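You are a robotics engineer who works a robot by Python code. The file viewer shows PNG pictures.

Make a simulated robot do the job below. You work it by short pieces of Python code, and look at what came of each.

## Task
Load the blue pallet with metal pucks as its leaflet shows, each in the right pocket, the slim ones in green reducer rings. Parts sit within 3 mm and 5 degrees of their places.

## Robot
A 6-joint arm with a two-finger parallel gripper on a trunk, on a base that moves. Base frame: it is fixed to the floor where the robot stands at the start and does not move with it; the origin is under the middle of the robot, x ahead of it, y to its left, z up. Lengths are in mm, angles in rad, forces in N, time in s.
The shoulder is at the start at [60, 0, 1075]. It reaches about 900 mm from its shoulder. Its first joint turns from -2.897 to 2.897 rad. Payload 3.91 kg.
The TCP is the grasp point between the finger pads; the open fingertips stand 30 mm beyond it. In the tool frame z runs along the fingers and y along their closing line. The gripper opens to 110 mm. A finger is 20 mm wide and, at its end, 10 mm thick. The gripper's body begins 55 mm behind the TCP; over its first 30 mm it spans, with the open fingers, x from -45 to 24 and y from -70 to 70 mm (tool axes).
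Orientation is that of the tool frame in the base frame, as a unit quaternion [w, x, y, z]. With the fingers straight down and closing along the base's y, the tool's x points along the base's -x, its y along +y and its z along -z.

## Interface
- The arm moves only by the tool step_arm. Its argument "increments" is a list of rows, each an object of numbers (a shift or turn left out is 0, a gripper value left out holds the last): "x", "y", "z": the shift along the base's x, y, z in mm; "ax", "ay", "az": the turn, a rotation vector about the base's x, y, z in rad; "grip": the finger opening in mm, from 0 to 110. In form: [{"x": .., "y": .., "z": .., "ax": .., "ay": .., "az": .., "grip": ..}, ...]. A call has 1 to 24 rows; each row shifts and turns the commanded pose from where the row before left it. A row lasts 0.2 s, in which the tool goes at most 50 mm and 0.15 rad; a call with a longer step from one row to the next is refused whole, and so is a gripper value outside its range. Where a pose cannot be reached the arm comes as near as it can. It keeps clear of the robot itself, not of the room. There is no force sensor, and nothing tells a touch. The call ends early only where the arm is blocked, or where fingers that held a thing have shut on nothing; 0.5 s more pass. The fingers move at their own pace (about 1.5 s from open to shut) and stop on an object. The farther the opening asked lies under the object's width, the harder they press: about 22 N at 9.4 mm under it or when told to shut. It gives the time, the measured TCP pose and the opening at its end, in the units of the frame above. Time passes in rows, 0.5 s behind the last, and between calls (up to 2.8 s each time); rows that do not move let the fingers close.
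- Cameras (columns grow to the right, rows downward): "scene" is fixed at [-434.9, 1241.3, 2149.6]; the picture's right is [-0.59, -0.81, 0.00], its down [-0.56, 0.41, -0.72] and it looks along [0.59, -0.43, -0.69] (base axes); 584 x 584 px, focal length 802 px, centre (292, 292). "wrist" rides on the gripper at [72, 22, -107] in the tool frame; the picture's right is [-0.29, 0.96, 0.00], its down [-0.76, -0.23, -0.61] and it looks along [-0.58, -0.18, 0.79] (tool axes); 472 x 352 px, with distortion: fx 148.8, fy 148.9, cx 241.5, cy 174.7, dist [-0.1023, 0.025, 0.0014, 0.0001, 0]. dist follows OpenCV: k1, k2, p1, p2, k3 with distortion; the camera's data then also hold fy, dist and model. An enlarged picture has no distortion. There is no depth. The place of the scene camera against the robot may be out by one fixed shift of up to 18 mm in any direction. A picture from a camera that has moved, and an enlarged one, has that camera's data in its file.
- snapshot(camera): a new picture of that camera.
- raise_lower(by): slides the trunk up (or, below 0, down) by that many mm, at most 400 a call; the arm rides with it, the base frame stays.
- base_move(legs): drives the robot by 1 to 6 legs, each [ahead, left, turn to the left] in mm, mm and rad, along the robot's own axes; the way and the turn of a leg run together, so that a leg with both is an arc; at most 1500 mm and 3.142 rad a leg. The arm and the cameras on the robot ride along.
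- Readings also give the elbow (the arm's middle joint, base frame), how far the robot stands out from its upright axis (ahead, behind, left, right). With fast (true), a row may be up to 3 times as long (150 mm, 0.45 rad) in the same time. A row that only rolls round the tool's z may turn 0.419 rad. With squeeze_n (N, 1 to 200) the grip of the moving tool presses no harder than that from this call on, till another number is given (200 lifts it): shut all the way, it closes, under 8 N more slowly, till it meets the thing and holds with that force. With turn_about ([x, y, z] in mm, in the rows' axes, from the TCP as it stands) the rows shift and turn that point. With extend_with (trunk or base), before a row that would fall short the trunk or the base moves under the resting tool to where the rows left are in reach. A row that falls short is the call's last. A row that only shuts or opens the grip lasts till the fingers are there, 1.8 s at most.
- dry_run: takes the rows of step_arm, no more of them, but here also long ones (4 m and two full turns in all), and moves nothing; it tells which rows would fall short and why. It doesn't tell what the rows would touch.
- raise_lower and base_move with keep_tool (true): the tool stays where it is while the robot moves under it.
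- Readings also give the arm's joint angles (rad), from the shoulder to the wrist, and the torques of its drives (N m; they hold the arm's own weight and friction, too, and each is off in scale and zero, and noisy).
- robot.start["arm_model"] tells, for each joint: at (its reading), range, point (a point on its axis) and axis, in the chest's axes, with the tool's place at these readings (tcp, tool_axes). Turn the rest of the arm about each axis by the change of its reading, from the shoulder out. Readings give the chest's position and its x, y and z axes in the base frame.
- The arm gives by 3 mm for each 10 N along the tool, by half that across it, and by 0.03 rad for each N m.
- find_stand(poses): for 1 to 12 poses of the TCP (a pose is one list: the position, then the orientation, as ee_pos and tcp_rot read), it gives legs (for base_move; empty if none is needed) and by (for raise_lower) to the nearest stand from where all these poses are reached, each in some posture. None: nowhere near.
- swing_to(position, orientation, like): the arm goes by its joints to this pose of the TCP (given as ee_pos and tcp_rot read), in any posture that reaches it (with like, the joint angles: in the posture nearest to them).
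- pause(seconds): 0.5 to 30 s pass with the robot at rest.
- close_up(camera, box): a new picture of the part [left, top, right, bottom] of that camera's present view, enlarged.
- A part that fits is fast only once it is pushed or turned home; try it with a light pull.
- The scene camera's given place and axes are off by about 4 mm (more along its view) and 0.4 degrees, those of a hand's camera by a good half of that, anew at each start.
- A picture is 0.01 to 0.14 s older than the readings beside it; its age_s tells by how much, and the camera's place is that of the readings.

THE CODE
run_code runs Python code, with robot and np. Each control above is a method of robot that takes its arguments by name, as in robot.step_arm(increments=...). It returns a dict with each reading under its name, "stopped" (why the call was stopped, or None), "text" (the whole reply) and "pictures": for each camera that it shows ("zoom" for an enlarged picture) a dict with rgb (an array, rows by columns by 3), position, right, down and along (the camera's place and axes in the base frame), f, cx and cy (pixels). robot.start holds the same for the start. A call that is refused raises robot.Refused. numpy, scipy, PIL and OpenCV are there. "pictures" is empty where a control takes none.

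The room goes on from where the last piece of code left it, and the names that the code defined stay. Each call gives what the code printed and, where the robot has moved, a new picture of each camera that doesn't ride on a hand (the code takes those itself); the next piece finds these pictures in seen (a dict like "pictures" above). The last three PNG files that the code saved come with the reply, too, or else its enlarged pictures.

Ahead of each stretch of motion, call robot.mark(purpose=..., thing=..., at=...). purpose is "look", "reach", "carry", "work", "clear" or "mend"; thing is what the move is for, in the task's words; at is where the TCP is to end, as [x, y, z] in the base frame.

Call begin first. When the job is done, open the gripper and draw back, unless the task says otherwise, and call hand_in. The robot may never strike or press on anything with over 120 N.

Request:
begin()

```text
The code runs in /workdir/runs/start0.
time: 0.0
ee_pos: [382.1, 109.5, 1109.8]
tcp_rot: [0.0, -0.001, 1.0, 0.0]
opening: 109.9
joint angles: [-0.326, 0.155, 0.0, 1.705, 0.0, 1.281, 0.326]
joint torques: [-0.56, -8.59, -0.92, -6.23, 0.04, 0.04, 0.02]
elbow: [85.3, 9.4, 1436.2]
trunk travel left (down, up): [-515.0, 75.0]
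robot x, y, heading: [1.6, -0.0, -0.004]
stands out: [431.0, 296.0, 296.0, 296.0]
chest position: [0.9, 1.5, 1074.7]
chest axes: [[1.0, 0.0, -0.0003], [0.0, 1.0, -0.0006], [0.0003, 0.0006, 1.0]]
at 0 s; pictures: scene
```

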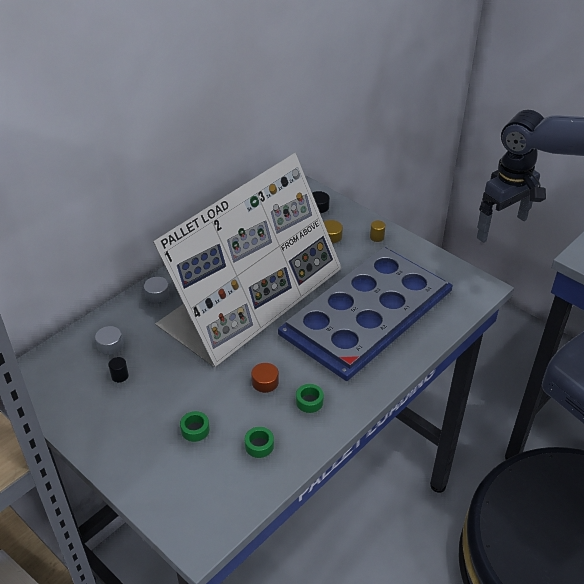

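```python
from PIL import Image
import json
print({k:v for k,v in robot.start.items() if k not in('pictures','text')})
def cu(cam, box, name):
    r = robot.close_up(camera=cam, box=box)
    p = r['pictures']['zoom']
    Image.fromarray(p['rgb']).save(name)
    print(name, p['rgb'].shape, {k:v for k,v in p.items() if k!='rgb'})
    return p
p1=cu('scene',[150,145,350,365],'a.png')
p2=cu('scene',[270,230,470,390],'b.png')
r=robot.snapshot(camera='wrist'); 
pw=r['pictures']['wrist']; Image.fromarray(pw['rgb']).save('c.png'); print({k:v for k,v in pw.items() if k!='rgb'})
print({k:v for k,v in robot.start['pictures']['scene'].items() if k!='rgb'})
```

```text
{'stopped': None, 'time': 0.0, 'ee_pos': [382.1, 109.5, 1109.8], 'tcp_rot': [0.0, -0.001, 1.0, 0.0], 'opening': 109.9, 'joint angles': [-0.326, 0.155, 0.0, 1.705, 0.0, 1.281, 0.326], 'joint torques': [-0.56, -8.59, -0.92, -6.23, 0.04, 0.04, 0.02], 'elbow': [85.3, 9.4, 1436.2], 'trunk travel left (down, up)': [-515.0, 75.0], 'robot x, y, heading': [1.6, -0.0, -0.004], 'stands out': [431.0, 296.0, 296.0, 296.0], 'chest position': [0.9, 1.5, 1074.7], 'chest axes': [[1.0, 0.0, -0.0003], [0.0, 1.0, -0.0006], [0.0003, 0.0006, 1.0]], 'arm_model': {'at': [-0.32707, 0.15533, 0.0, 1.70449, -0.00017, 1.28177, 0.32707], 'range': [[-2.86234, 2.86234], [-1.46608, 2.05949], [0.0, 0.0], [0.03491, 2.6529], [-2.86234, 2.86234], [-2.00713, 2.00713], [-3.00197, 3.00197]], 'point': [[59.8, -0.6, -165.5], [59.7, -0.7, 0.2], [75.7, 4.7, 108.1], [84.9, 7.6, 364.4], [174.4, 38.0, 305.1], [381.8, 108.5, 240.1], [381.8, 108.5, 170.1]], 'axis': [[0.0003, 0.0006, -1.0], [-0.3213, 0.947, 0.0005], [0.0, 0.0, 0.0], [-0.3213, 0.947, 0.0005], [0.9078, 0.3082, -0.2845], [-0.3213, 0.947, 0.0004], [0.0003, 0.0006, -1.0]], 'slides': [False, False, False,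 False, False, False, False], 'tcp': [381.9, 108.6, 35.1], 'tool_axes': [[-1.0, 0.0, -0.0003], [0.0, 1.0, 0.0006], [0.0003, 0.0006, -1.0]]}}
a.png (584, 584, 3) {'position': array([-434.9, 1241.3, 2149.6]), 'right': array([-0.5877, -0.8091,  0.    ]), 'down': array([-0.5577,  0.4051, -0.7245]), 'along': array([ 0.5862, -0.4258, -0.6893]), 'f': 2129.6, 'cx': 403.5, 'cy': 390.2, 'age_s': 0.054}
b.png (584, 584, 3) {'position': array([-434.9, 1241.3, 2149.6]), 'right': array([-0.5877, -0.8091,  0.    ]), 'down': array([-0.5577,  0.4051, -0.7245]), 'along': array([ 0.5862, -0.4258, -0.6893]), 'f': 2342.6, 'cx': 64.2, 'cy': 239.4, 'age_s': 0.054}
{'position': array([ 310.2,  131.3, 1217.1]), 'right': array([ 0.2904,  0.9569, -0.0013]), 'down': array([ 0.7598, -0.2298,  0.6082]), 'along': array([ 0.5817, -0.1775, -0.7938]), 'f': 148.8, 'cx': 241.5, 'cy': 174.7, 'fy': 148.9, 'dist': array([-1.023e-01,  2.500e-02,  1.400e-03,  1.000e-04,  0.000e+00]), 'model': 'radial', 'age_s': 0.024}
{'position': array([-434.9, 1241.3, 2149.6]), 'right': array([-0.5877, -0.8091,  0.    ]), 'down': array([-0.5577,  0.4051, -0.7245]), 'along': array([ 0.5862, -0.4258, -0.6893]), 'f': 802.3, 'cx': 292.0, 'cy': 292.0, 'age_s': 0.054}
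at 0 s; pictures: a.png, b.png, c.png
```

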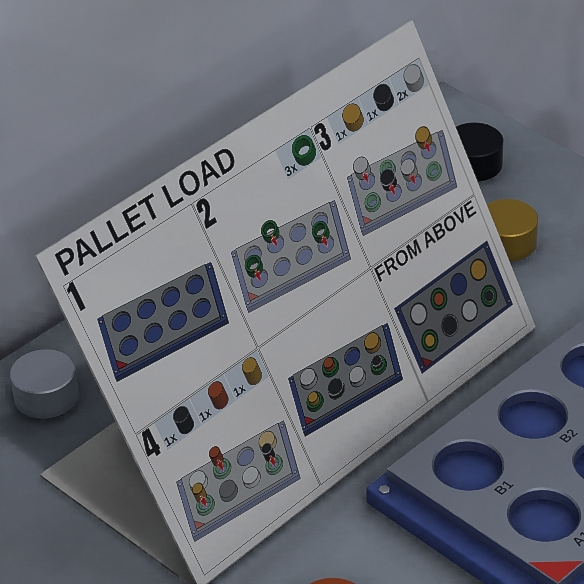

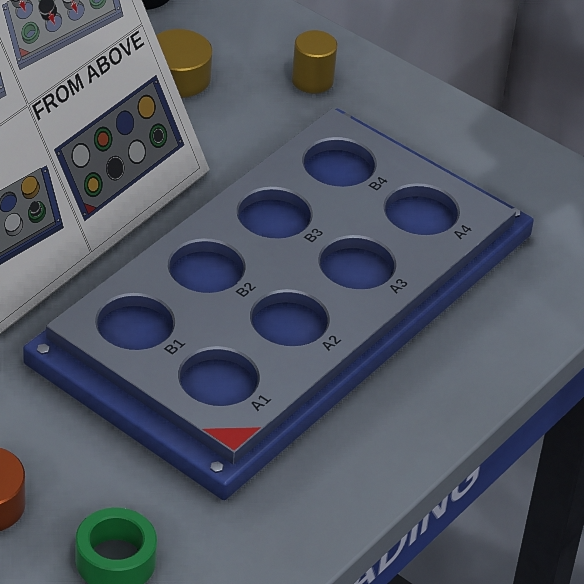

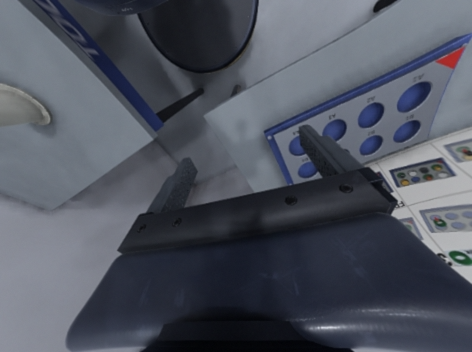

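```python
p=cu('scene',[245,150,335,240],'a.png')
p=cu('scene',[245,215,345,315],'b.png')
p=cu('scene',[180,265,270,355],'c.png')
```

```text
a.png (584, 584, 3) {'position': array([-434.9, 1241.3, 2149.6]), 'right': array([-0.5877, -0.8091,  0.    ]), 'down': array([-0.5577,  0.4051, -0.7245]), 'along': array([ 0.5862, -0.4258, -0.6893]), 'f': 5205.8, 'cx': 305.0, 'cy': 921.4, 'age_s': 0.054}
b.png (584, 584, 3) {'position': array([-434.9, 1241.3, 2149.6]), 'right': array([-0.5877, -0.8091,  0.    ]), 'down': array([-0.5577,  0.4051, -0.7245]), 'along': array([ 0.5862, -0.4258, -0.6893]), 'f': 4685.2, 'cx': 274.5, 'cy': 449.7, 'age_s': 0.054}
c.png (584, 584, 3) {'position': array([-434.9, 1241.3, 2149.6]), 'right': array([-0.5877, -0.8091,  0.    ]), 'down': array([-0.5577,  0.4051, -0.7245]), 'along': array([ 0.5862, -0.4258, -0.6893]), 'f': 5205.8, 'cx': 726.8, 'cy': 175.2, 'age_s': 0.054}
at 0 s; pictures: a.png, b.png, c.png
```

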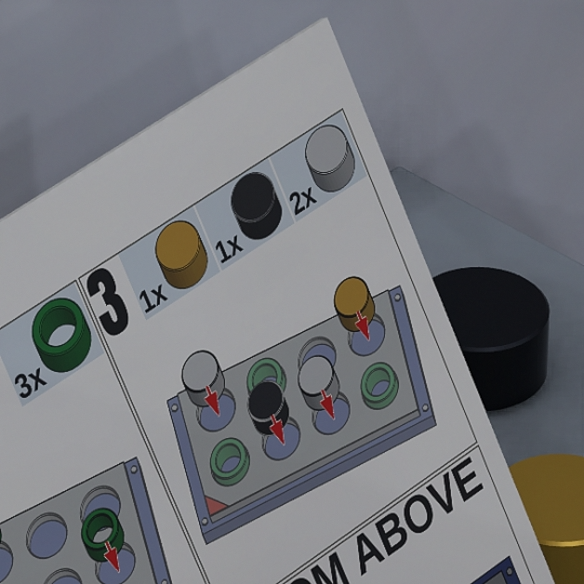

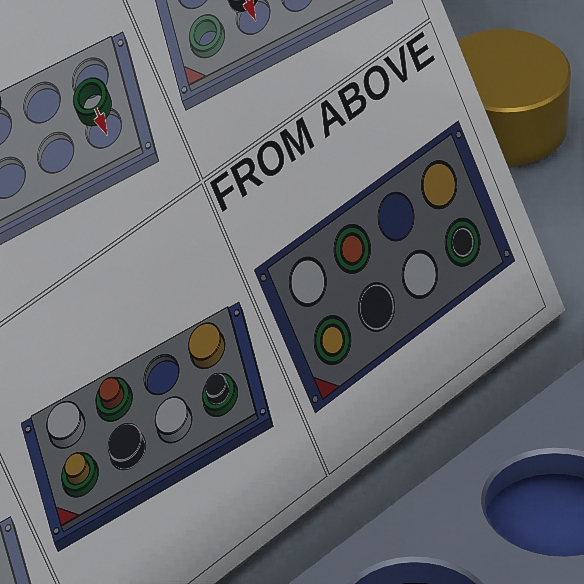

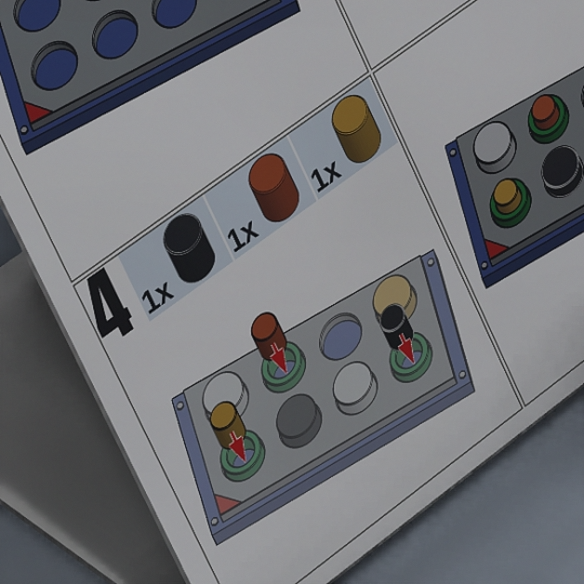

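```python
p=cu('scene',[200,180,290,270],'a.png')
p=cu('scene',[70,255,220,405],'b.png')
p=cu('scene',[295,165,405,275],'c.png')
```

```text
a.png (584, 584, 3) {'position': array([-434.9, 1241.3, 2149.6]), 'right': array([-0.5877, -0.8091,  0.    ]), 'down': array([-0.5577,  0.4051, -0.7245]), 'along': array([ 0.5862, -0.4258, -0.6893]), 'f': 5205.8, 'cx': 597.0, 'cy': 726.8, 'age_s': 0.054}
b.png (584, 584, 3) {'position': array([-434.9, 1241.3, 2149.6]), 'right': array([-0.5877, -0.8091,  0.    ]), 'down': array([-0.5577,  0.4051, -0.7245]), 'along': array([ 0.5862, -0.4258, -0.6893]), 'f': 3123.5, 'cx': 864.3, 'cy': 144.1, 'age_s': 0.054}
c.png (584, 584, 3) {'position': array([-434.9, 1241.3, 2149.6]), 'right': array([-0.5877, -0.8091,  0.    ]), 'down': array([-0.5577,  0.4051, -0.7245]), 'along': array([ 0.5862, -0.4258, -0.6893]), 'f': 4259.3, 'cx': -15.9, 'cy': 674.3, 'age_s': 0.054}
at 0 s; pictures: a.png, b.png, c.png
```

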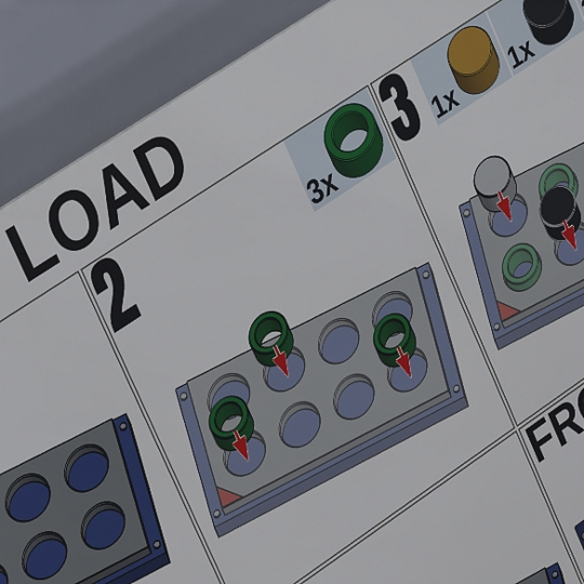

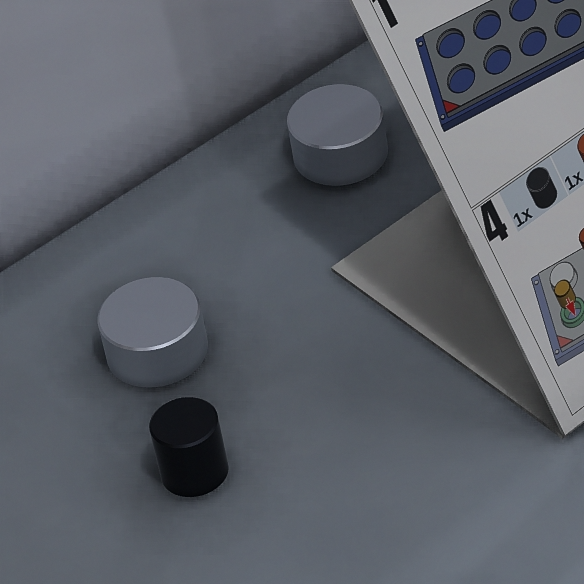

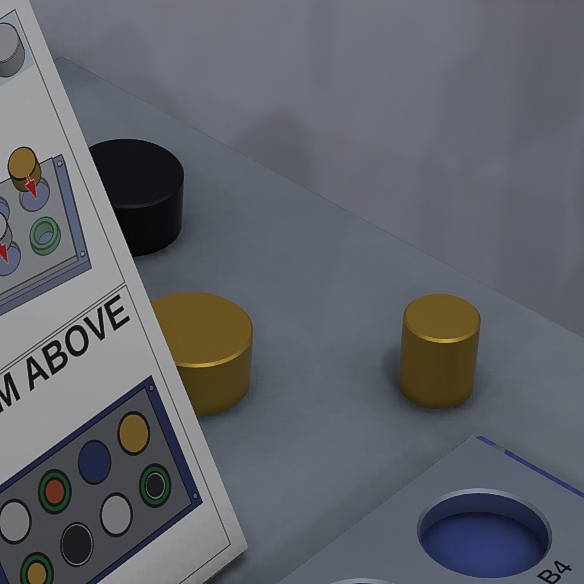

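```python
p=cu('scene',[170,340,340,480],'a.png')
pw2=cu('wrist',[250,20,472,200],'b.png')
pw3=cu('wrist',[0,0,472,352],'c.png')
```

```text
a.png (584, 584, 3) {'position': array([-434.9, 1241.3, 2149.6]), 'right': array([-0.5877, -0.8091,  0.    ]), 'down': array([-0.5577,  0.4051, -0.7245]), 'along': array([ 0.5862, -0.4258, -0.6893]), 'f': 2756.0, 'cx': 419.1, 'cy': -113.4, 'age_s': 0.054}
b.png (351, 472, 3) {'position': array([ 310.2,  131.3, 1217.1]), 'right': array([ 0.2904,  0.9569, -0.0013]), 'down': array([ 0.7598, -0.2298,  0.6082]), 'along': array([ 0.5817, -0.1775, -0.7938]), 'f': 260.1, 'cx': 8.2, 'cy': 303.5, 'age_s': 0.024}
c.png (351, 472, 3) {'position': array([ 310.2,  131.3, 1217.1]), 'right': array([ 0.2904,  0.9569, -0.0013]), 'down': array([ 0.7598, -0.2298,  0.6082]), 'along': array([ 0.5817, -0.1775, -0.7938]), 'f': 133.2, 'cx': 240.1, 'cy': 175.1, 'age_s': 0.024}
at 0 s; pictures: a.png, b.png, c.png
```

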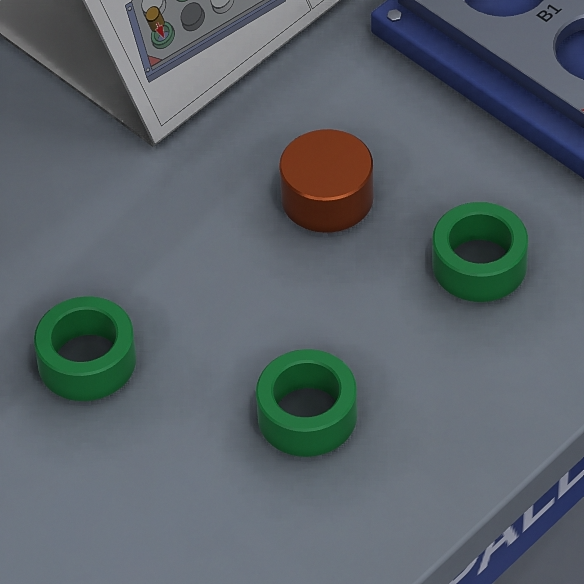

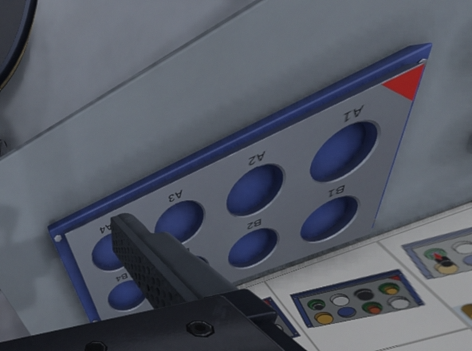

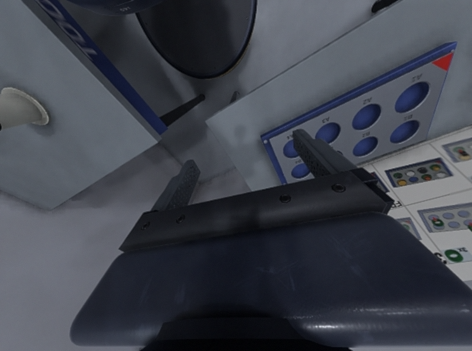

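```python
import cv2
def ray(p,u,v):
    if 'dist' in p and p.get('dist') is not None:
        K=np.array([[p['f'],0,p['cx']],[0,p.get('fy',p['f']),p['cy']],[0,0,1]])
        x,y=cv2.undistortPointsIter(np.array([[[u,v]]],float),K,np.array(p['dist']),None,None,(3,100,1e-9))[0,0]
    else:
        x=(u-p['cx'])/p['f']; y=(v-p['cy'])/p['f']
    d=np.array(p['along'])+x*np.array(p['right'])+y*np.array(p['down'])
    return np.array(p['position'],float), d/np.linalg.norm(d)
def onz(p,u,v,z):
    o,d=ray(p,u,v); return o+d*(z-o[2])/d[2]
def tri(*rs):
    A=np.zeros((3,3));b=np.zeros(3)
    for o,d in rs:
        M=np.eye(3)-np.outer(d,d);A+=M;b+=M@o
    X=np.linalg.solve(A,b)
    return X,[round(float(np.linalg.norm(np.cross(X-o,d))),1) for o,d in rs]
def proj(p,X):
    X=np.atleast_2d(np.array(X,float))-np.array(p['position'])
    z=X@np.array(p['along']);x=X@np.array(p['right'])/z;y=X@np.array(p['down'])/z
    if p.get('dist') is not None:
        k1,k2,p1,p2,k3=p['dist'];r2=x*x+y*y;s=1+k1*r2+k2*r2**2+k3*r2**3
        x,y=x*s+2*p1*x*y+p2*(r2+2*x*x),y*s+p1*(r2+2*y*y)+2*p2*x*y
    return np.stack([p['cx']+p['f']*x,p['cy']+p.get('fy',p['f'])*y],-1)
np.set_printoptions(precision=1,suppress=True)
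S={'A1':(218,375),'A2':(289,317),'A3':(357,262),'A4':(421,209),'B1':(135,321),'B2':(206,265),'B3':(274,212),'B4':(339,161),'red':(233,451),'bolt':(517,212)}
W={'A1':(343,152),'A2':(255,190),'B1':(329,219),'B2':(252,248),'red':(425,64),'bolt':(58,238)}
for k in W: print(k,tri(ray(p2,*S[k]),ray(pw2,*W[k])))
sc=robot.start['pictures']['scene']
print('corner',tri(ray(sc,514,288),ray(pw,204,117)))
```

```text
A1 (array([450.6, 460.6, 897. ]), [2.2, 2.2])
A2 (array([465.9, 380.4, 897.3]), [2.6, 2.6])
B1 (array([530.2, 476.3, 897.6]), [2.5, 2.5])
B2 (array([546.2, 395.6, 897.5]), [2.5, 2.5])
red (array([388.4, 498.4, 897.2]), [3.8, 3.8])
bolt (array([459.8, 152.1, 887.1]), [5.3, 5.3])
corner (array([378. ,   9.8, 850.3]), [6.0, 6.0])
at 0 s; pictures: none, as the robot has not moved
```

```python
def height(p,top,bot,z):  # z of the top, given bottom at z
    B=onz(p,*bot,z); o,d=ray(p,*top)
    t=np.dot(B[:2]-o[:2],d[:2])/np.dot(d[:2],d[:2]); return (o+t*d)-B
print('plate',height(p2,(233,451),(233,463),885),'base',height(p2,(225,485),(225,500),865))
for k in S: print(k,onz(p2,*S[k],897))
print('pocket dia',np.linalg.norm(onz(p2,178,375,897)-onz(p2,259,375,897)))
def z(box): return robot.close_up(camera='scene',box=box)['pictures']['zoom']
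pa=z([170,340,340,480]);pb=z([70,255,220,405]);pc=z([295,165,405,275])
zt=862
print('ring h',height(pa,(306,429),(306,456),zt),'cu h',height(pa,(326,199),(326,231),zt),'slim h',height(pc,(440,341),(437,408),zt))
for n,p,uv,h in [('r1',pa,(480,239),28),('r2',pa,(306,389),28),('r3',pa,(84,335),28),('cu',pa,(326,164),30),('al1',pb,(150,312),30),('al2',pb,(334,116),30),('sblk',pb,(184,421),45),('blk',pc,(128,172),30),('brass',pc,(193,327),30),('sbrass',pc,(441,317),45)]:
    print(n,onz(p,*uv,zt+h))
print('ring dia',np.linalg.norm(onz(pa,257,389,890)-onz(pa,356,389,890)),np.linalg.norm(onz(pa,273,389,890)-onz(pa,340,389,890)))
print('cu dia',np.linalg.norm(onz(pa,280,164,892)-onz(pa,373,164,892)),'slim',np.linalg.norm(onz(pc,403,317,905)-onz(pc,480,317,905)))
for n,uv in [('lf',(216,366)),('rf',(342,268)),('lb',(156,324)),('t1',(514,288)),('t2',(197,584)),('t3',(307,176)),('t4',(15,357))]:
    print(n,onz(sc,*uv,zt))
for zz in (1000,1020,1040,1060,1080): print(zz,onz(sc,153,238,zz),onz(sc,296,153,zz))
```

```text
plate [ 0.4  0.5 12.8] base [ 0.5  0.6 16.3]
A1 [447.9 461.1 897. ]
A2 [463.  380.8 897. ]
A3 [477.8 300.4 897. ]
A4 [493.5 220.1 897. ]
B1 [527.5 476.7 897. ]
B2 [543.4 396.3 897. ]
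B3 [558.8 315.9 897. ]
B4 [574.5 235.  897. ]
red [384.1 498.6 897. ]
bolt [446.6 161.5 897. ]
pocket dia 59.23090735806594
ring h [-0.4 -0.6 25.5] cu h [-0.4 -0.6 29.6] slim h [ 1.1  1.1 40.2]
r1 [373.6 610.  890. ]
r2 [345.1 752.5 890. ]
r3 [449.8 833.2 890. ]
cu [472.4 651.1 892. ]
al1 [757.7 863.1 892. ]
al2 [837.8 703.3 892. ]
sblk [661.3 889.  907. ]
blk [881.5 198.1 892. ]
brass [768.1 246.5 892. ]
sbrass [691.9 160.7 907. ]
ring dia 55.087930449647466 37.28173070834731
cu dia 55.676447052224 slim 35.798755822306305
lf [570.5 710.4 862. ]
rf [657.2 299.5 862. ]
lb [754.8 752.8 862. ]
t1 [365.7  17.5 862. ]
t2 [176.9 994.6 862. ]
t3 [1009.8  141.   862. ]
t4 [ 845.7 1045.7  862. ]
1000 [ 867.3  679.7 1000. ] [ 951.5  221.7 1000. ]
1020 [ 844.6  689.5 1020. ] [ 927.3  239.5 1020. ]
1040 [ 822.   699.3 1040. ] [ 903.2  257.2 1040. ]
1060 [ 799.3  709.1 1060. ] [ 879.1  274.9 1060. ]
1080 [ 776.7  718.8 1080. ] [ 855.   292.7 1080. ]
at 0 s; pictures: 014_zoom.png, 015_zoom.png, 016_zoom.png
```

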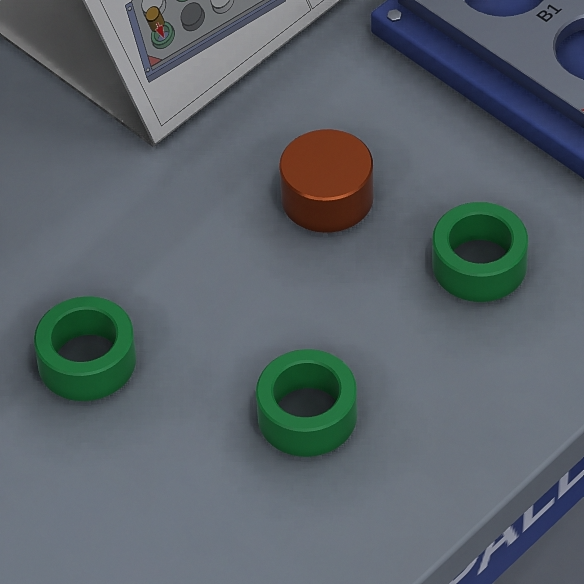

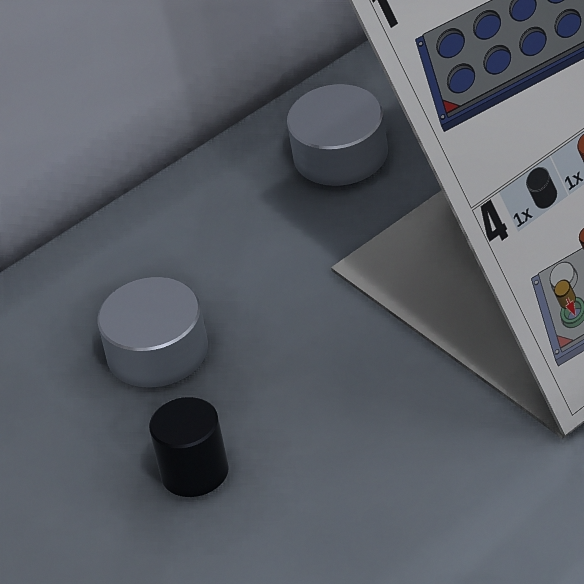

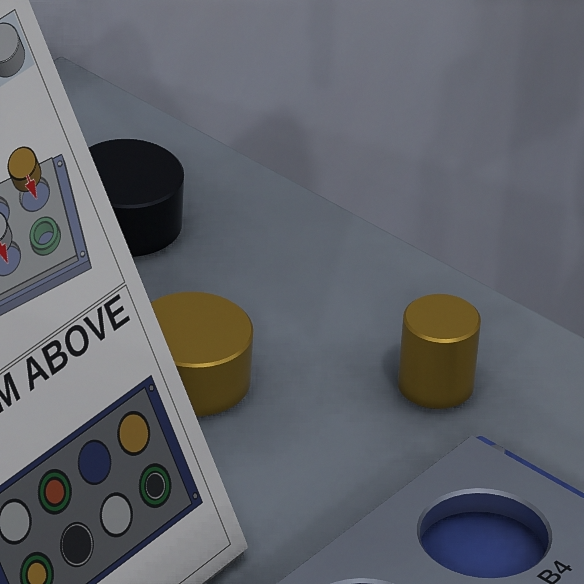

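```python
def cug(cam, box, name, g=0.6):
    r = robot.close_up(camera=cam, box=box)
    p = r['pictures']['zoom']
    Image.fromarray((255*(p['rgb']/255.)**g).astype(np.uint8)).save(name)
    return p
q1=cug('scene',[324,300,584,584],'a.png')
q2=cug('scene',[0,300,284,584],'b.png')
q3=cug('scene',[424,90,584,320],'c.png')
for q in (q1,q2,q3): print(q['f'],q['cx'],q['cy'])
for zz in (0,100,200,300,400,700,800,850,910,1075): print(zz,proj(sc,[[0,0,zz],[60,0,zz],[174,240,zz]]).ravel())
```

```text
1649.7 -16.5 -16.5
1649.7 600.5 -16.5
2037.1 -157.4 512.9
0 [557.2 579.6 540.8 563.5 452.2 579.7]
100 [565.5 562.2 548.5 545.9 457.2 562.2]
200 [574.4 543.6 556.7 527.1 462.6 543.7]
300 [583.8 523.8 565.4 507.1 468.3 523.9]
400 [593.9 502.6 574.7 485.7 474.4 502.7]
700 [629.  429.2 606.9 411.8 495.6 429.3]
800 [642.5 400.8 619.3 383.3 503.8 400.9]
850 [649.7 385.7 625.9 368.1 508.1 385.8]
910 [658.8 366.8 634.1 349.2 513.6 366.9]
1075 [686.1 309.5 659.1 291.8 530.1 309.6]
at 0 s; pictures: a.png, b.png, c.png
```

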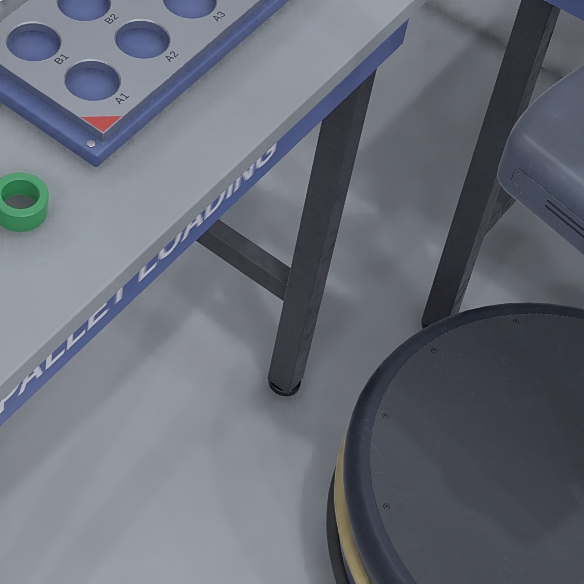

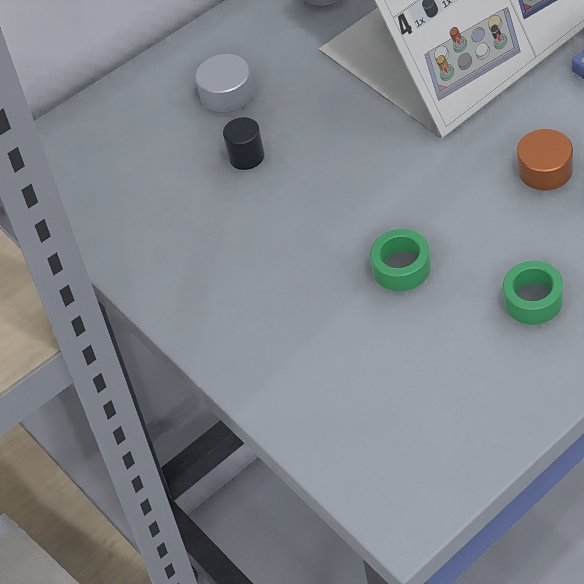

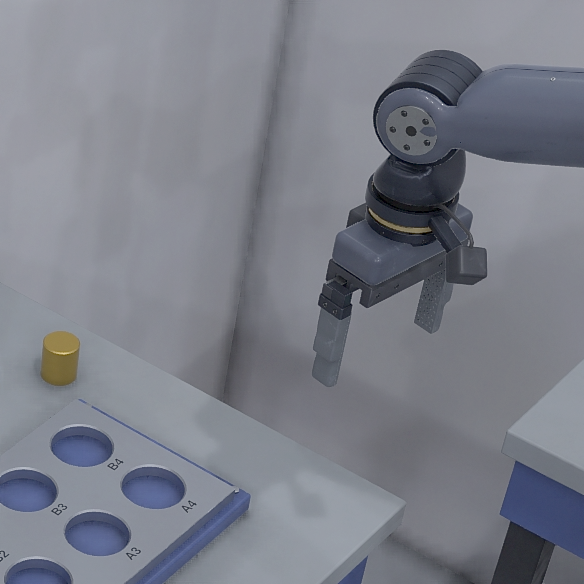

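```python
q4=cug('wrist',[40,0,280,120],'a.png',0.5)
q5=cug('scene',[500,330,584,450],'b.png',0.5)
for zz in (800,850,880,910): print(zz,onz(q1,502,160,zz),onz(q1,584,60,zz),onz(q1,584,225,zz), onz(pw,125,14,zz))
print('leg',onz(q1,284,388,0),'leg other',onz(q1,435,322,0),'other table',onz(q3,505,432,868))
for zz in (250,300,350): print(zz,onz(q1,343,480,zz),onz(q1,530,303,zz),onz(q1,400,350,zz))
dn=[0,0,1,0]
for n,P in [('r1',(374,610)),('r3',(450,833)),('al1',(758,863)),('al2',(838,703)),('blk',(881,198))]:
    print(n,robot.find_stand(poses=[[*P,900,*dn],[493,220,920,*dn],[450,460,920,*dn],[575,235,920,*dn]])['text'])
print(robot.find_stand(poses=[[*P,900,*dn] for P in [(374,610),(345,752),(450,833),(758,863),(838,703),(881,198),(493,220),(450,460)]])['text'])
```

```text
800 [166.7 120.6 800. ] [211.8 -68.4 800. ] [ 58.3 119.7 800. ] [148.2 -70.  800. ]
850 [144.4 162.1 850. ] [187.9 -19.9 850. ] [ 40.  161.2 850. ] [167.6 -45.8 850. ]
880 [131. 187. 880.] [173.5   9.2 880. ] [ 29.  186.2 880. ] [179.3 -31.4 880. ]
910 [117.7 211.9 910. ] [159.1  38.3 910. ] [ 18.1 211.1 910. ] [190.9 -16.9 910. ]
leg [414.1  66.4   0. ] leg other [ 362.7 -205.8    0. ] other table [ 374.7 -126.6  868. ]
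250 [172.8 236.  250. ] [ 214.2 -167.7  250. ] [266.5  34.7 250. ]
300 [156.8 262.4 300. ] [ 197.2 -130.7  300. ] [248.   66.4 300. ]
350 [140.8 288.9 350. ] [180.1 -93.6 350. ] [229.5  98.2 350. ]
r1 legs: [[0.0, 150.0, 0.0]]
by: 0.0
r3 legs: [[0.0, 450.0, 0.0]]
by: 0.0
al1 legs: [[225.0, 600.0, 0.0]]
by: -200.0
al2 legs: [[225.0, 600.0, 0.0]]
by: -200.0
blk legs: [[225.0, 375.0, 0.0]]
by: -200.0
legs: None
by: None
at 0 s; pictures: scene, a.png, b.png
```

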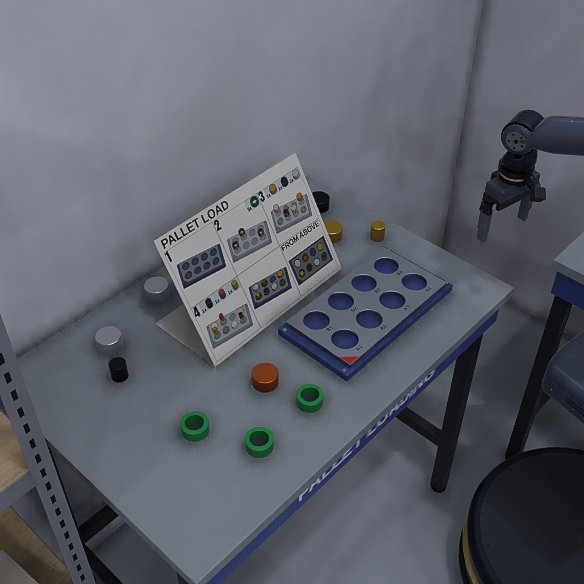

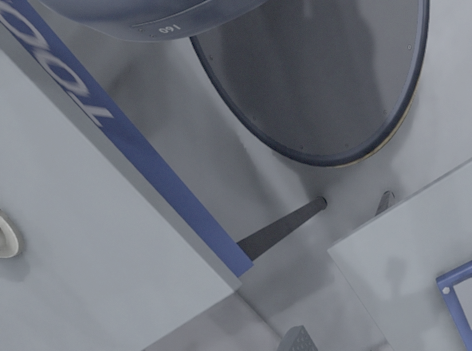

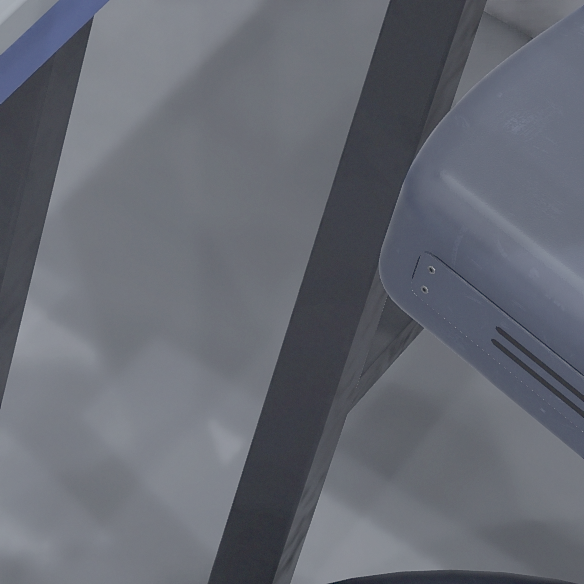

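```python
s1=cug('scene',[290,280,387,377],'a.png',0.7)
s2=cug('scene',[240,350,337,447],'b.png',0.7)
s3=cug('scene',[345,235,442,332],'c.png',0.7)
```

```text
at 0 s; pictures: a.png, b.png, c.png
```

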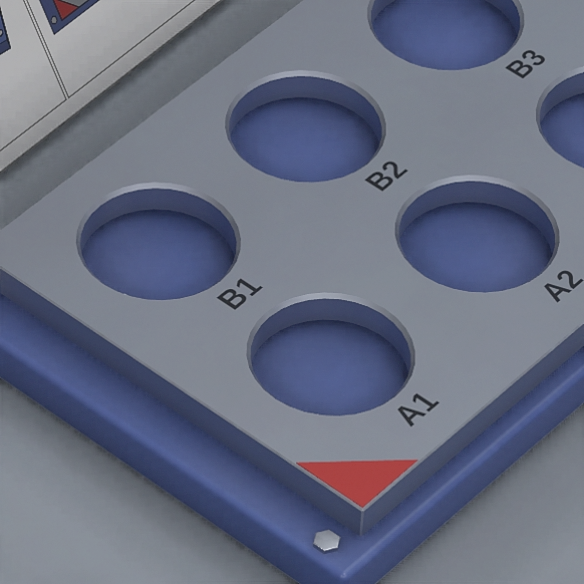

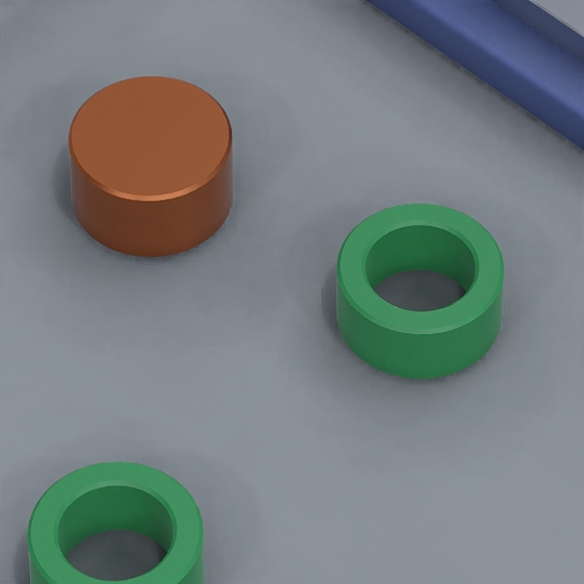

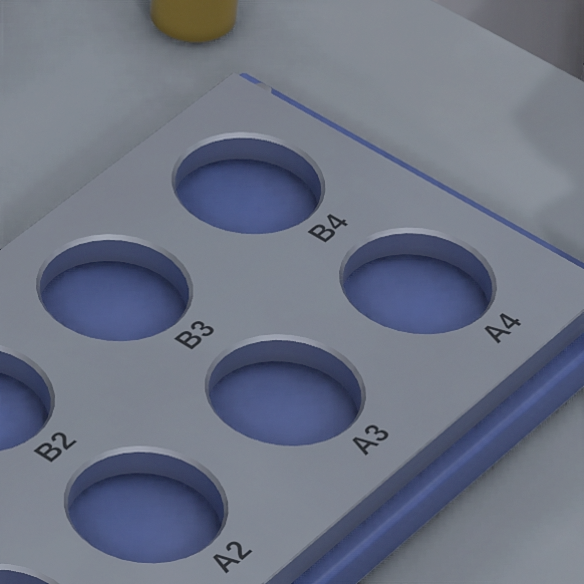

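```python
from scipy.optimize import least_squares
from scipy.ndimage import map_coordinates, gaussian_filter
from scipy.spatial.transform import Rotation as Ro
def circ(c,r,th):
    return np.array(c,float)+np.stack([r*np.cos(th),r*np.sin(th),0*th],-1)
def edges(p,c,r,th,w=6,minstr=1.5,sig=1.0):
    im=p.setdefault('_g',gaussian_filter(255*(p['rgb']/255.)**0.7,(sig,sig,0)))
    P=proj(p,circ(c,r,th)); T=proj(p,circ(c,r,th+1e-3))-P; T/=np.linalg.norm(T,axis=1)[:,None]
    N=np.stack([T[:,1],-T[:,0]],-1); s=np.arange(-w,w+.01,.25); out=[]
    H,Wd=im.shape[:2]
    for Pi,Ni in zip(P,N):
        Q=Pi+s[:,None]*Ni
        if Q.min()<2 or Q[:,0].max()>Wd-2 or Q[:,1].max()>H-2: continue
        pr=np.stack([map_coordinates(im[...,k],[Q[:,1]-.5,Q[:,0]-.5],order=1) for k in range(3)],-1)
        g=np.linalg.norm(gaussian_filter(np.gradient(pr,.25,axis=0),(2,0)),axis=1); i=g.argmax()
        if g[i]<minstr or i in(0,len(s)-1): continue
        out.append(Q[i])
    return np.array(out).reshape(-1,2)
def backz(p,E,z):
    d=np.array(p['along'])+((E[:,:1]-p['cx'])/p['f'])*np.array(p['right'])+((E[:,1:]-p['cy'])/p.get('fy',p['f']))*np.array(p['down'])
    o=np.array(p['position'],float); return o+d*((z-o[2])/d[:,2:])
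def fitc(p,c,r,th=None,ws=(8,4,2.5),fixr=False):
    if th is None: th=np.linspace(0,2*np.pi,120,endpoint=False)
    c=np.array(c,float)
    for w in ws:
        E=edges(p,c,r,th,w); X=backz(p,E,c[2])[:,:2]
        f=lambda q:np.linalg.norm(X-q[:2],axis=1)-(r if fixr else q[2])
        s=least_squares(f,[c[0],c[1],r],loss='cauchy',f_scale=.25)
        c[:2]=s.x[:2]; r=r if fixr else s.x[2]
    return c,r,E[np.abs(s.fun)<.6],np.median(np.abs(s.fun))
def zoom_at(cam,X,half,full=None):
    if full is None: full=robot.snapshot(camera=cam)['pictures'][cam]
    H,Wd=full['rgb'].shape[:2]; u,v=proj(full,X)[0]; hx=half*Wd/H
    u=min(max(u,hx),Wd-hx); v=min(max(v,half),H-half)
    return robot.close_up(camera=cam,box=[float(u-hx),float(v-half),float(u+hx),float(v+half)])['pictures']['zoom']
def draw(p,curves=(),pts=(),name=None,g=0.7,k=1):
    im=(255*(p['rgb']/255.)**g).astype(np.uint8)
    im=cv2.resize(im,None,fx=k,fy=k,interpolation=cv2.INTER_CUBIC)
    for C in curves:
        for u,v in proj(p,C)*k:
            if 0<=u<im.shape[1] and 0<=v<im.shape[0]: im[int(v),int(u)]=(255,0,0)
    for E in pts:
        for u,v in E*k: im[int(v),int(u)]=(255,255,0)
    if name: Image.fromarray(im).save(name)
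    return im
TH=np.linspace(0,2*np.pi,180,endpoint=False)
np.set_printoptions(precision=2,suppress=True)
SP={}
for k in ['A1','A2','A3','A4','B1','B2','B3','B4']:
    c0=onz(p2,*S[k],897); p=zoom_at('scene',c0,40,sc)
    c,r,E,e=fitc(p,c0,29.8,ws=(4,3,2)); SP[k]=(p,c,r,E); print(k,c,round(r,2),len(E),round(e,2))
draw(p,[circ(c,r,TH),circ(c-[0,0,1.5],r-1.5,TH),circ(c-[0,0,12],r-1.5,TH)],[E],'a.png',k=2);
```

```text
A1 [446.91 461.08 897.  ] 29.86 118 0.05
A2 [462.39 380.58 897.  ] 29.86 118 0.05
A3 [477.85 300.1  897.  ] 29.86 117 0.06
A4 [493.3  219.62 897.  ] 29.86 117 0.05
B1 [527.41 476.63 897.  ] 29.85 114 0.05
B2 [542.88 396.12 897.  ] 29.86 117 0.05
B3 [558.35 315.64 897.  ] 29.85 116 0.04
B4 [573.82 235.18 897.  ] 29.85 117 0.05
at 0 s; pictures: a.png
```

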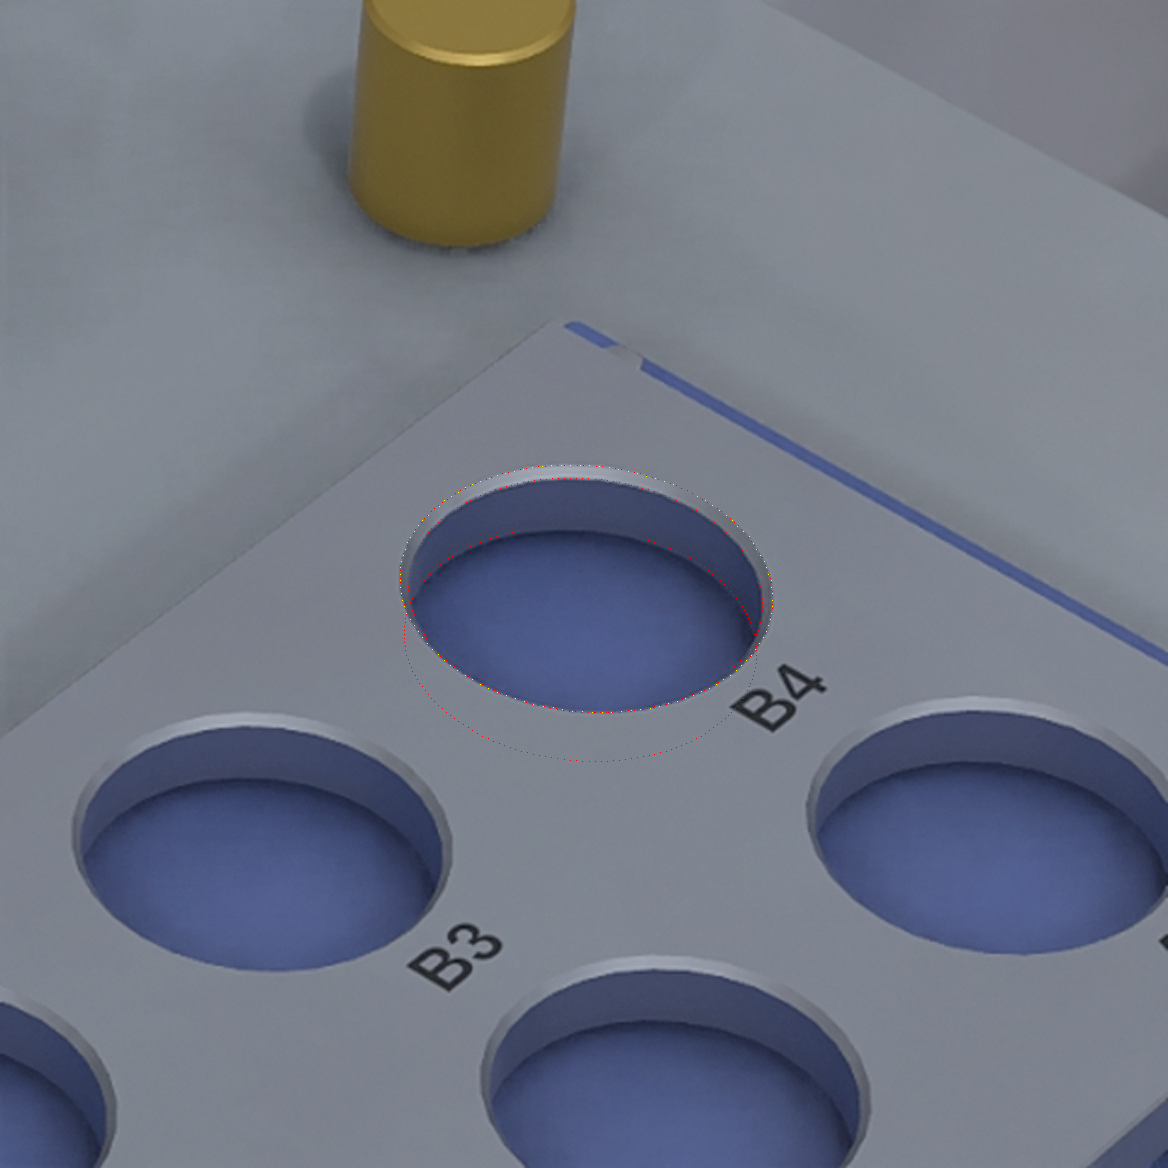

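```python
def fitcyl(p,xy,z0,R,h,ws=(10,5,3),free=(1,1,1,1),ch=1.5,spread=85):
    q=np.array([xy[0],xy[1],R,h],float); free=np.array(free,bool)
    for w in ws:
        a=np.arctan2(*(q[:2]-p['position'][:2])[::-1]); t=np.radians(np.linspace(-spread,spread,60))
        E1=edges(p,[q[0],q[1],z0+q[3]-ch],q[2],a+t,w); E2=edges(p,[q[0],q[1],z0+ch],q[2],a+np.pi+t,w)
        def f(x):
            y=q.copy(); y[free]=x
            return np.r_[np.linalg.norm(backz(p,E1,z0+y[3]-ch)[:,:2]-y[:2],axis=1)-y[2],np.linalg.norm(backz(p,E2,z0+ch)[:,:2]-y[:2],axis=1)-y[2]]
        s=least_squares(f,q[free],loss='cauchy',f_scale=.4); q[free]=s.x
    return q,np.r_[E1,E2],np.median(np.abs(s.fun))
ZT=868
SO={};ims=[]
for n,p,uv,h,R in [('r1',pa,(480,239),27,27.5),('r2',pa,(306,389),27,27.5),('r3',pa,(84,335),27,27.5),('cu',pa,(326,164),31,27.5),('al1',pb,(150,312),31,27.5),('al2',pb,(334,116),31,27.5),('sblk',pb,(184,421),41,17.7),('blk',pc,(128,172),31,27.5),('brass',pc,(193,327),31,27.5),('sbrass',pc,(441,317),41,17.7)]:
    c0=onz(p,*uv,ZT+h-1); pz=zoom_at('scene',c0-[0,0,h/2],30,sc)
    q,E,e=fitcyl(pz,c0,ZT,R,h); SO[n]=q; print(n,q,len(E),round(e,2))
    cv=[circ([*q[:2],ZT+q[3]-1.5],q[2],TH),circ([*q[:2],ZT+1.5],q[2],TH)]
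    if n[0]=='r':
        c,r,E2,e=fitc(pz,[*q[:2],ZT+q[3]-1.5],18.5); print('   inner',c,r); cv.append(circ(c,r,TH))
    ims.append(draw(pz,cv)[92:492,92:492])
Image.fromarray(np.vstack([np.hstack(ims[:5]),np.hstack(ims[5:])])).save('a.png')
```

```text
r1 [371.66 611.32  27.84  26.54] 113 0.04
   inner [371.67 611.29 893.04] 18.35547632440987
r2 [342.64 753.91  27.84  26.56] 112 0.03
   inner [342.63 753.9  893.06] 18.359577679112146
r3 [447.37 834.55  27.84  26.48] 113 0.04
   inner [447.4  834.49 892.98] 18.36697236454196
cu [466.94 654.51  27.8   32.58] 120 0.04
al1 [750.21 866.31  27.79  32.5 ] 112 0.06
al2 [829.89 706.18  27.75  32.76] 114 0.04
sblk [658.58 890.19  17.83  42.62] 119 0.04
blk [873.61 205.29  27.88  32.63] 87 0.13
brass [759.5  253.07  27.56  33.06] 80 0.06
sbrass [688.83 162.87  17.74  42.86] 117 0.05
at 0 s; pictures: a.png
```

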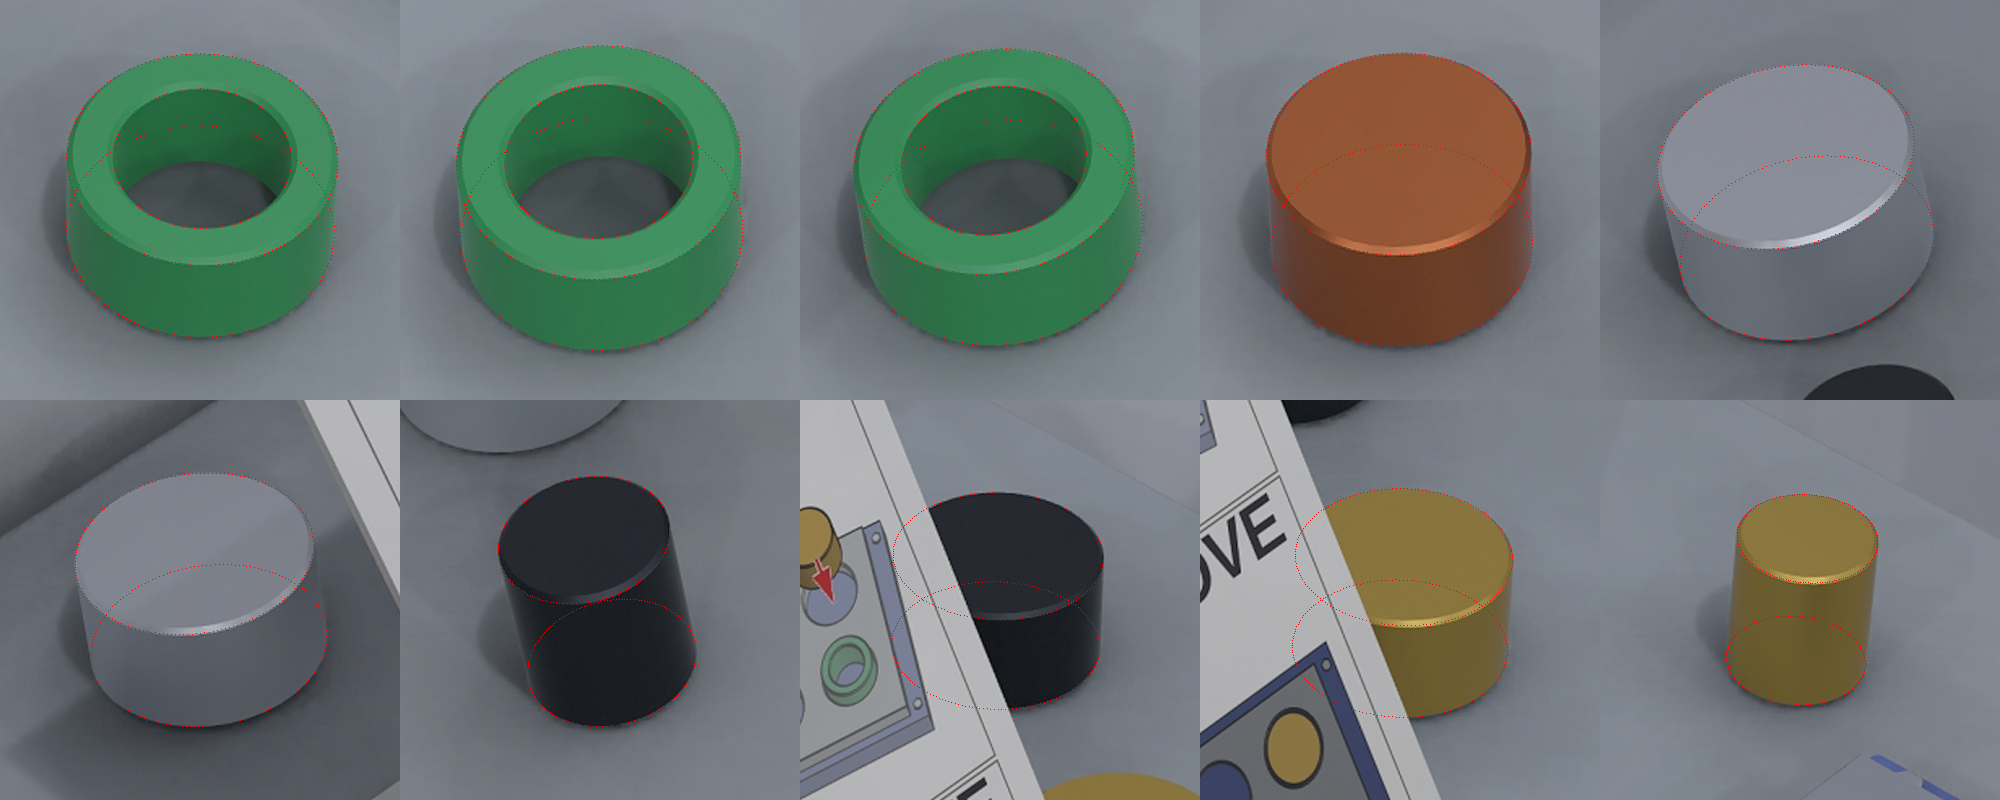

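```python
ang=np.arctan2(*(SP['A1'][1]-SP['A4'][1])[[1,0]])-np.pi/2; print('yaw',ang)
U=np.array([np.cos(ang),np.sin(ang),0]);V=np.array([-np.sin(ang),np.cos(ang),0]);Z=np.array([0,0,1.])
TM=np.stack([U,V,Z],1)
def uvz(X): return np.array(X,float)@TM
def xyz(u,v,z): return TM@np.array([u,v,z],float)
def lf(q):
    u0,vL,vR,du,dz=q
    return np.r_[proj(p1,xyz(u0+du,vL,ZT+dz))[0]-(37,254),proj(p1,xyz(u0+du,vR,ZT+dz))[0]-(413,20),proj(p1,xyz(u0,vR,ZT+3))[0]-(534,328),proj(pa,xyz(u0,vL,ZT+3))[0]-(159,142)]
s=least_squares(lf,[690,590,170,150,260]);print(s.x,s.fun); LF=s.x
print('base back',uvz(onz(pb,333,267,ZT+3)))
for n in SO: print(n,uvz([*SO[n][:2],0])[:2])
for n in SP: print(n,uvz(SP[n][1])[:2])
print('table',uvz(onz(q3,405,502,ZT)),uvz(onz(q2,408,580,ZT)),uvz(onz(pc,63,57,ZT)),'leg',uvz(onz(q1,284,388,0)),uvz(onz(pw,385,5,0)))
print('wall',uvz(onz(q2,215,480,0)), 'post',[uvz(onz(sc,45,450,zz)) for zz in(868,950,1050)])
# wrist view of pockets at start
OBS=[]
def tcp_of(r): 
    w,x,y,z=r['tcp_rot']; return np.array(r['ee_pos'],float),Ro.from_quat([x,y,z,w]).as_matrix()
ims=[]
for k in ['A1','A2','B1','B2']:
    c0=onz(pw2,*W[k],897); p=zoom_at('wrist',c0,35,pw)
    c,r,E,e=fitc(p,c0,29.8,ws=(14,8,4,2)); print(k,c,round(r,2),len(E),round(e,2),c-SP[k][1]); ims.append(draw(p,[circ(c,r,TH)],[E])); OBS.append((0,k,p,E))
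Image.fromarray(np.vstack([np.hstack(ims[:2]),np.hstack(ims[2:])])).save('a.png')
```

```text
yaw 0.18977653988498
[689.74 595.26 182.17 153.82 260.81] [-0.22 -3.    0.61  3.15  4.22  3.71 -3.14 -2.35]
base back [877.5  601.65 871.  ]
r1 [480.31 530.23]
r2 [478.7  675.74]
r3 [596.77 735.17]
cu [582.02 554.68]
al1 [900.16 709.24]
al2 [948.21 536.95]
sblk [814.68 749.97]
blk [896.65  36.81]
brass [793.6  105.26]
sbrass [707.19  30.  ]
A1 [525.87 368.49]
A2 [525.88 286.53]
A3 [525.88 204.57]
A4 [525.87 122.63]
B1 [607.85 368.58]
B2 [607.86 286.6 ]
B3 [607.87 204.65]
B4 [607.88 122.72]
table [361.27 -45.54 868.  ] [359.59 941.24 868.  ] [1013.73  -46.36  868.  ] leg [419.18 -12.93   0.  ] [442.51 946.79   0.  ]
wall [1048.6  785.6    0. ] post [array([773.25, 963.42, 868.  ]), array([711.43, 985.02, 950.  ]), array([ 636.04, 1011.37, 1050.  ])]
A1 [454.6  462.16 897.  ] 28.36 116 0.05 [7.68 1.08 0.  ]
A2 [470.61 381.54 897.  ] 28.42 113 0.06 [8.22 0.96 0.  ]
B1 [535.03 478.32 897.  ] 28.3 117 0.04 [7.62 1.69 0.  ]
B2 [550.98 397.74 897.  ] 28.32 117 0.03 [8.09 1.62 0.  ]
at 0 s; pictures: a.png
```

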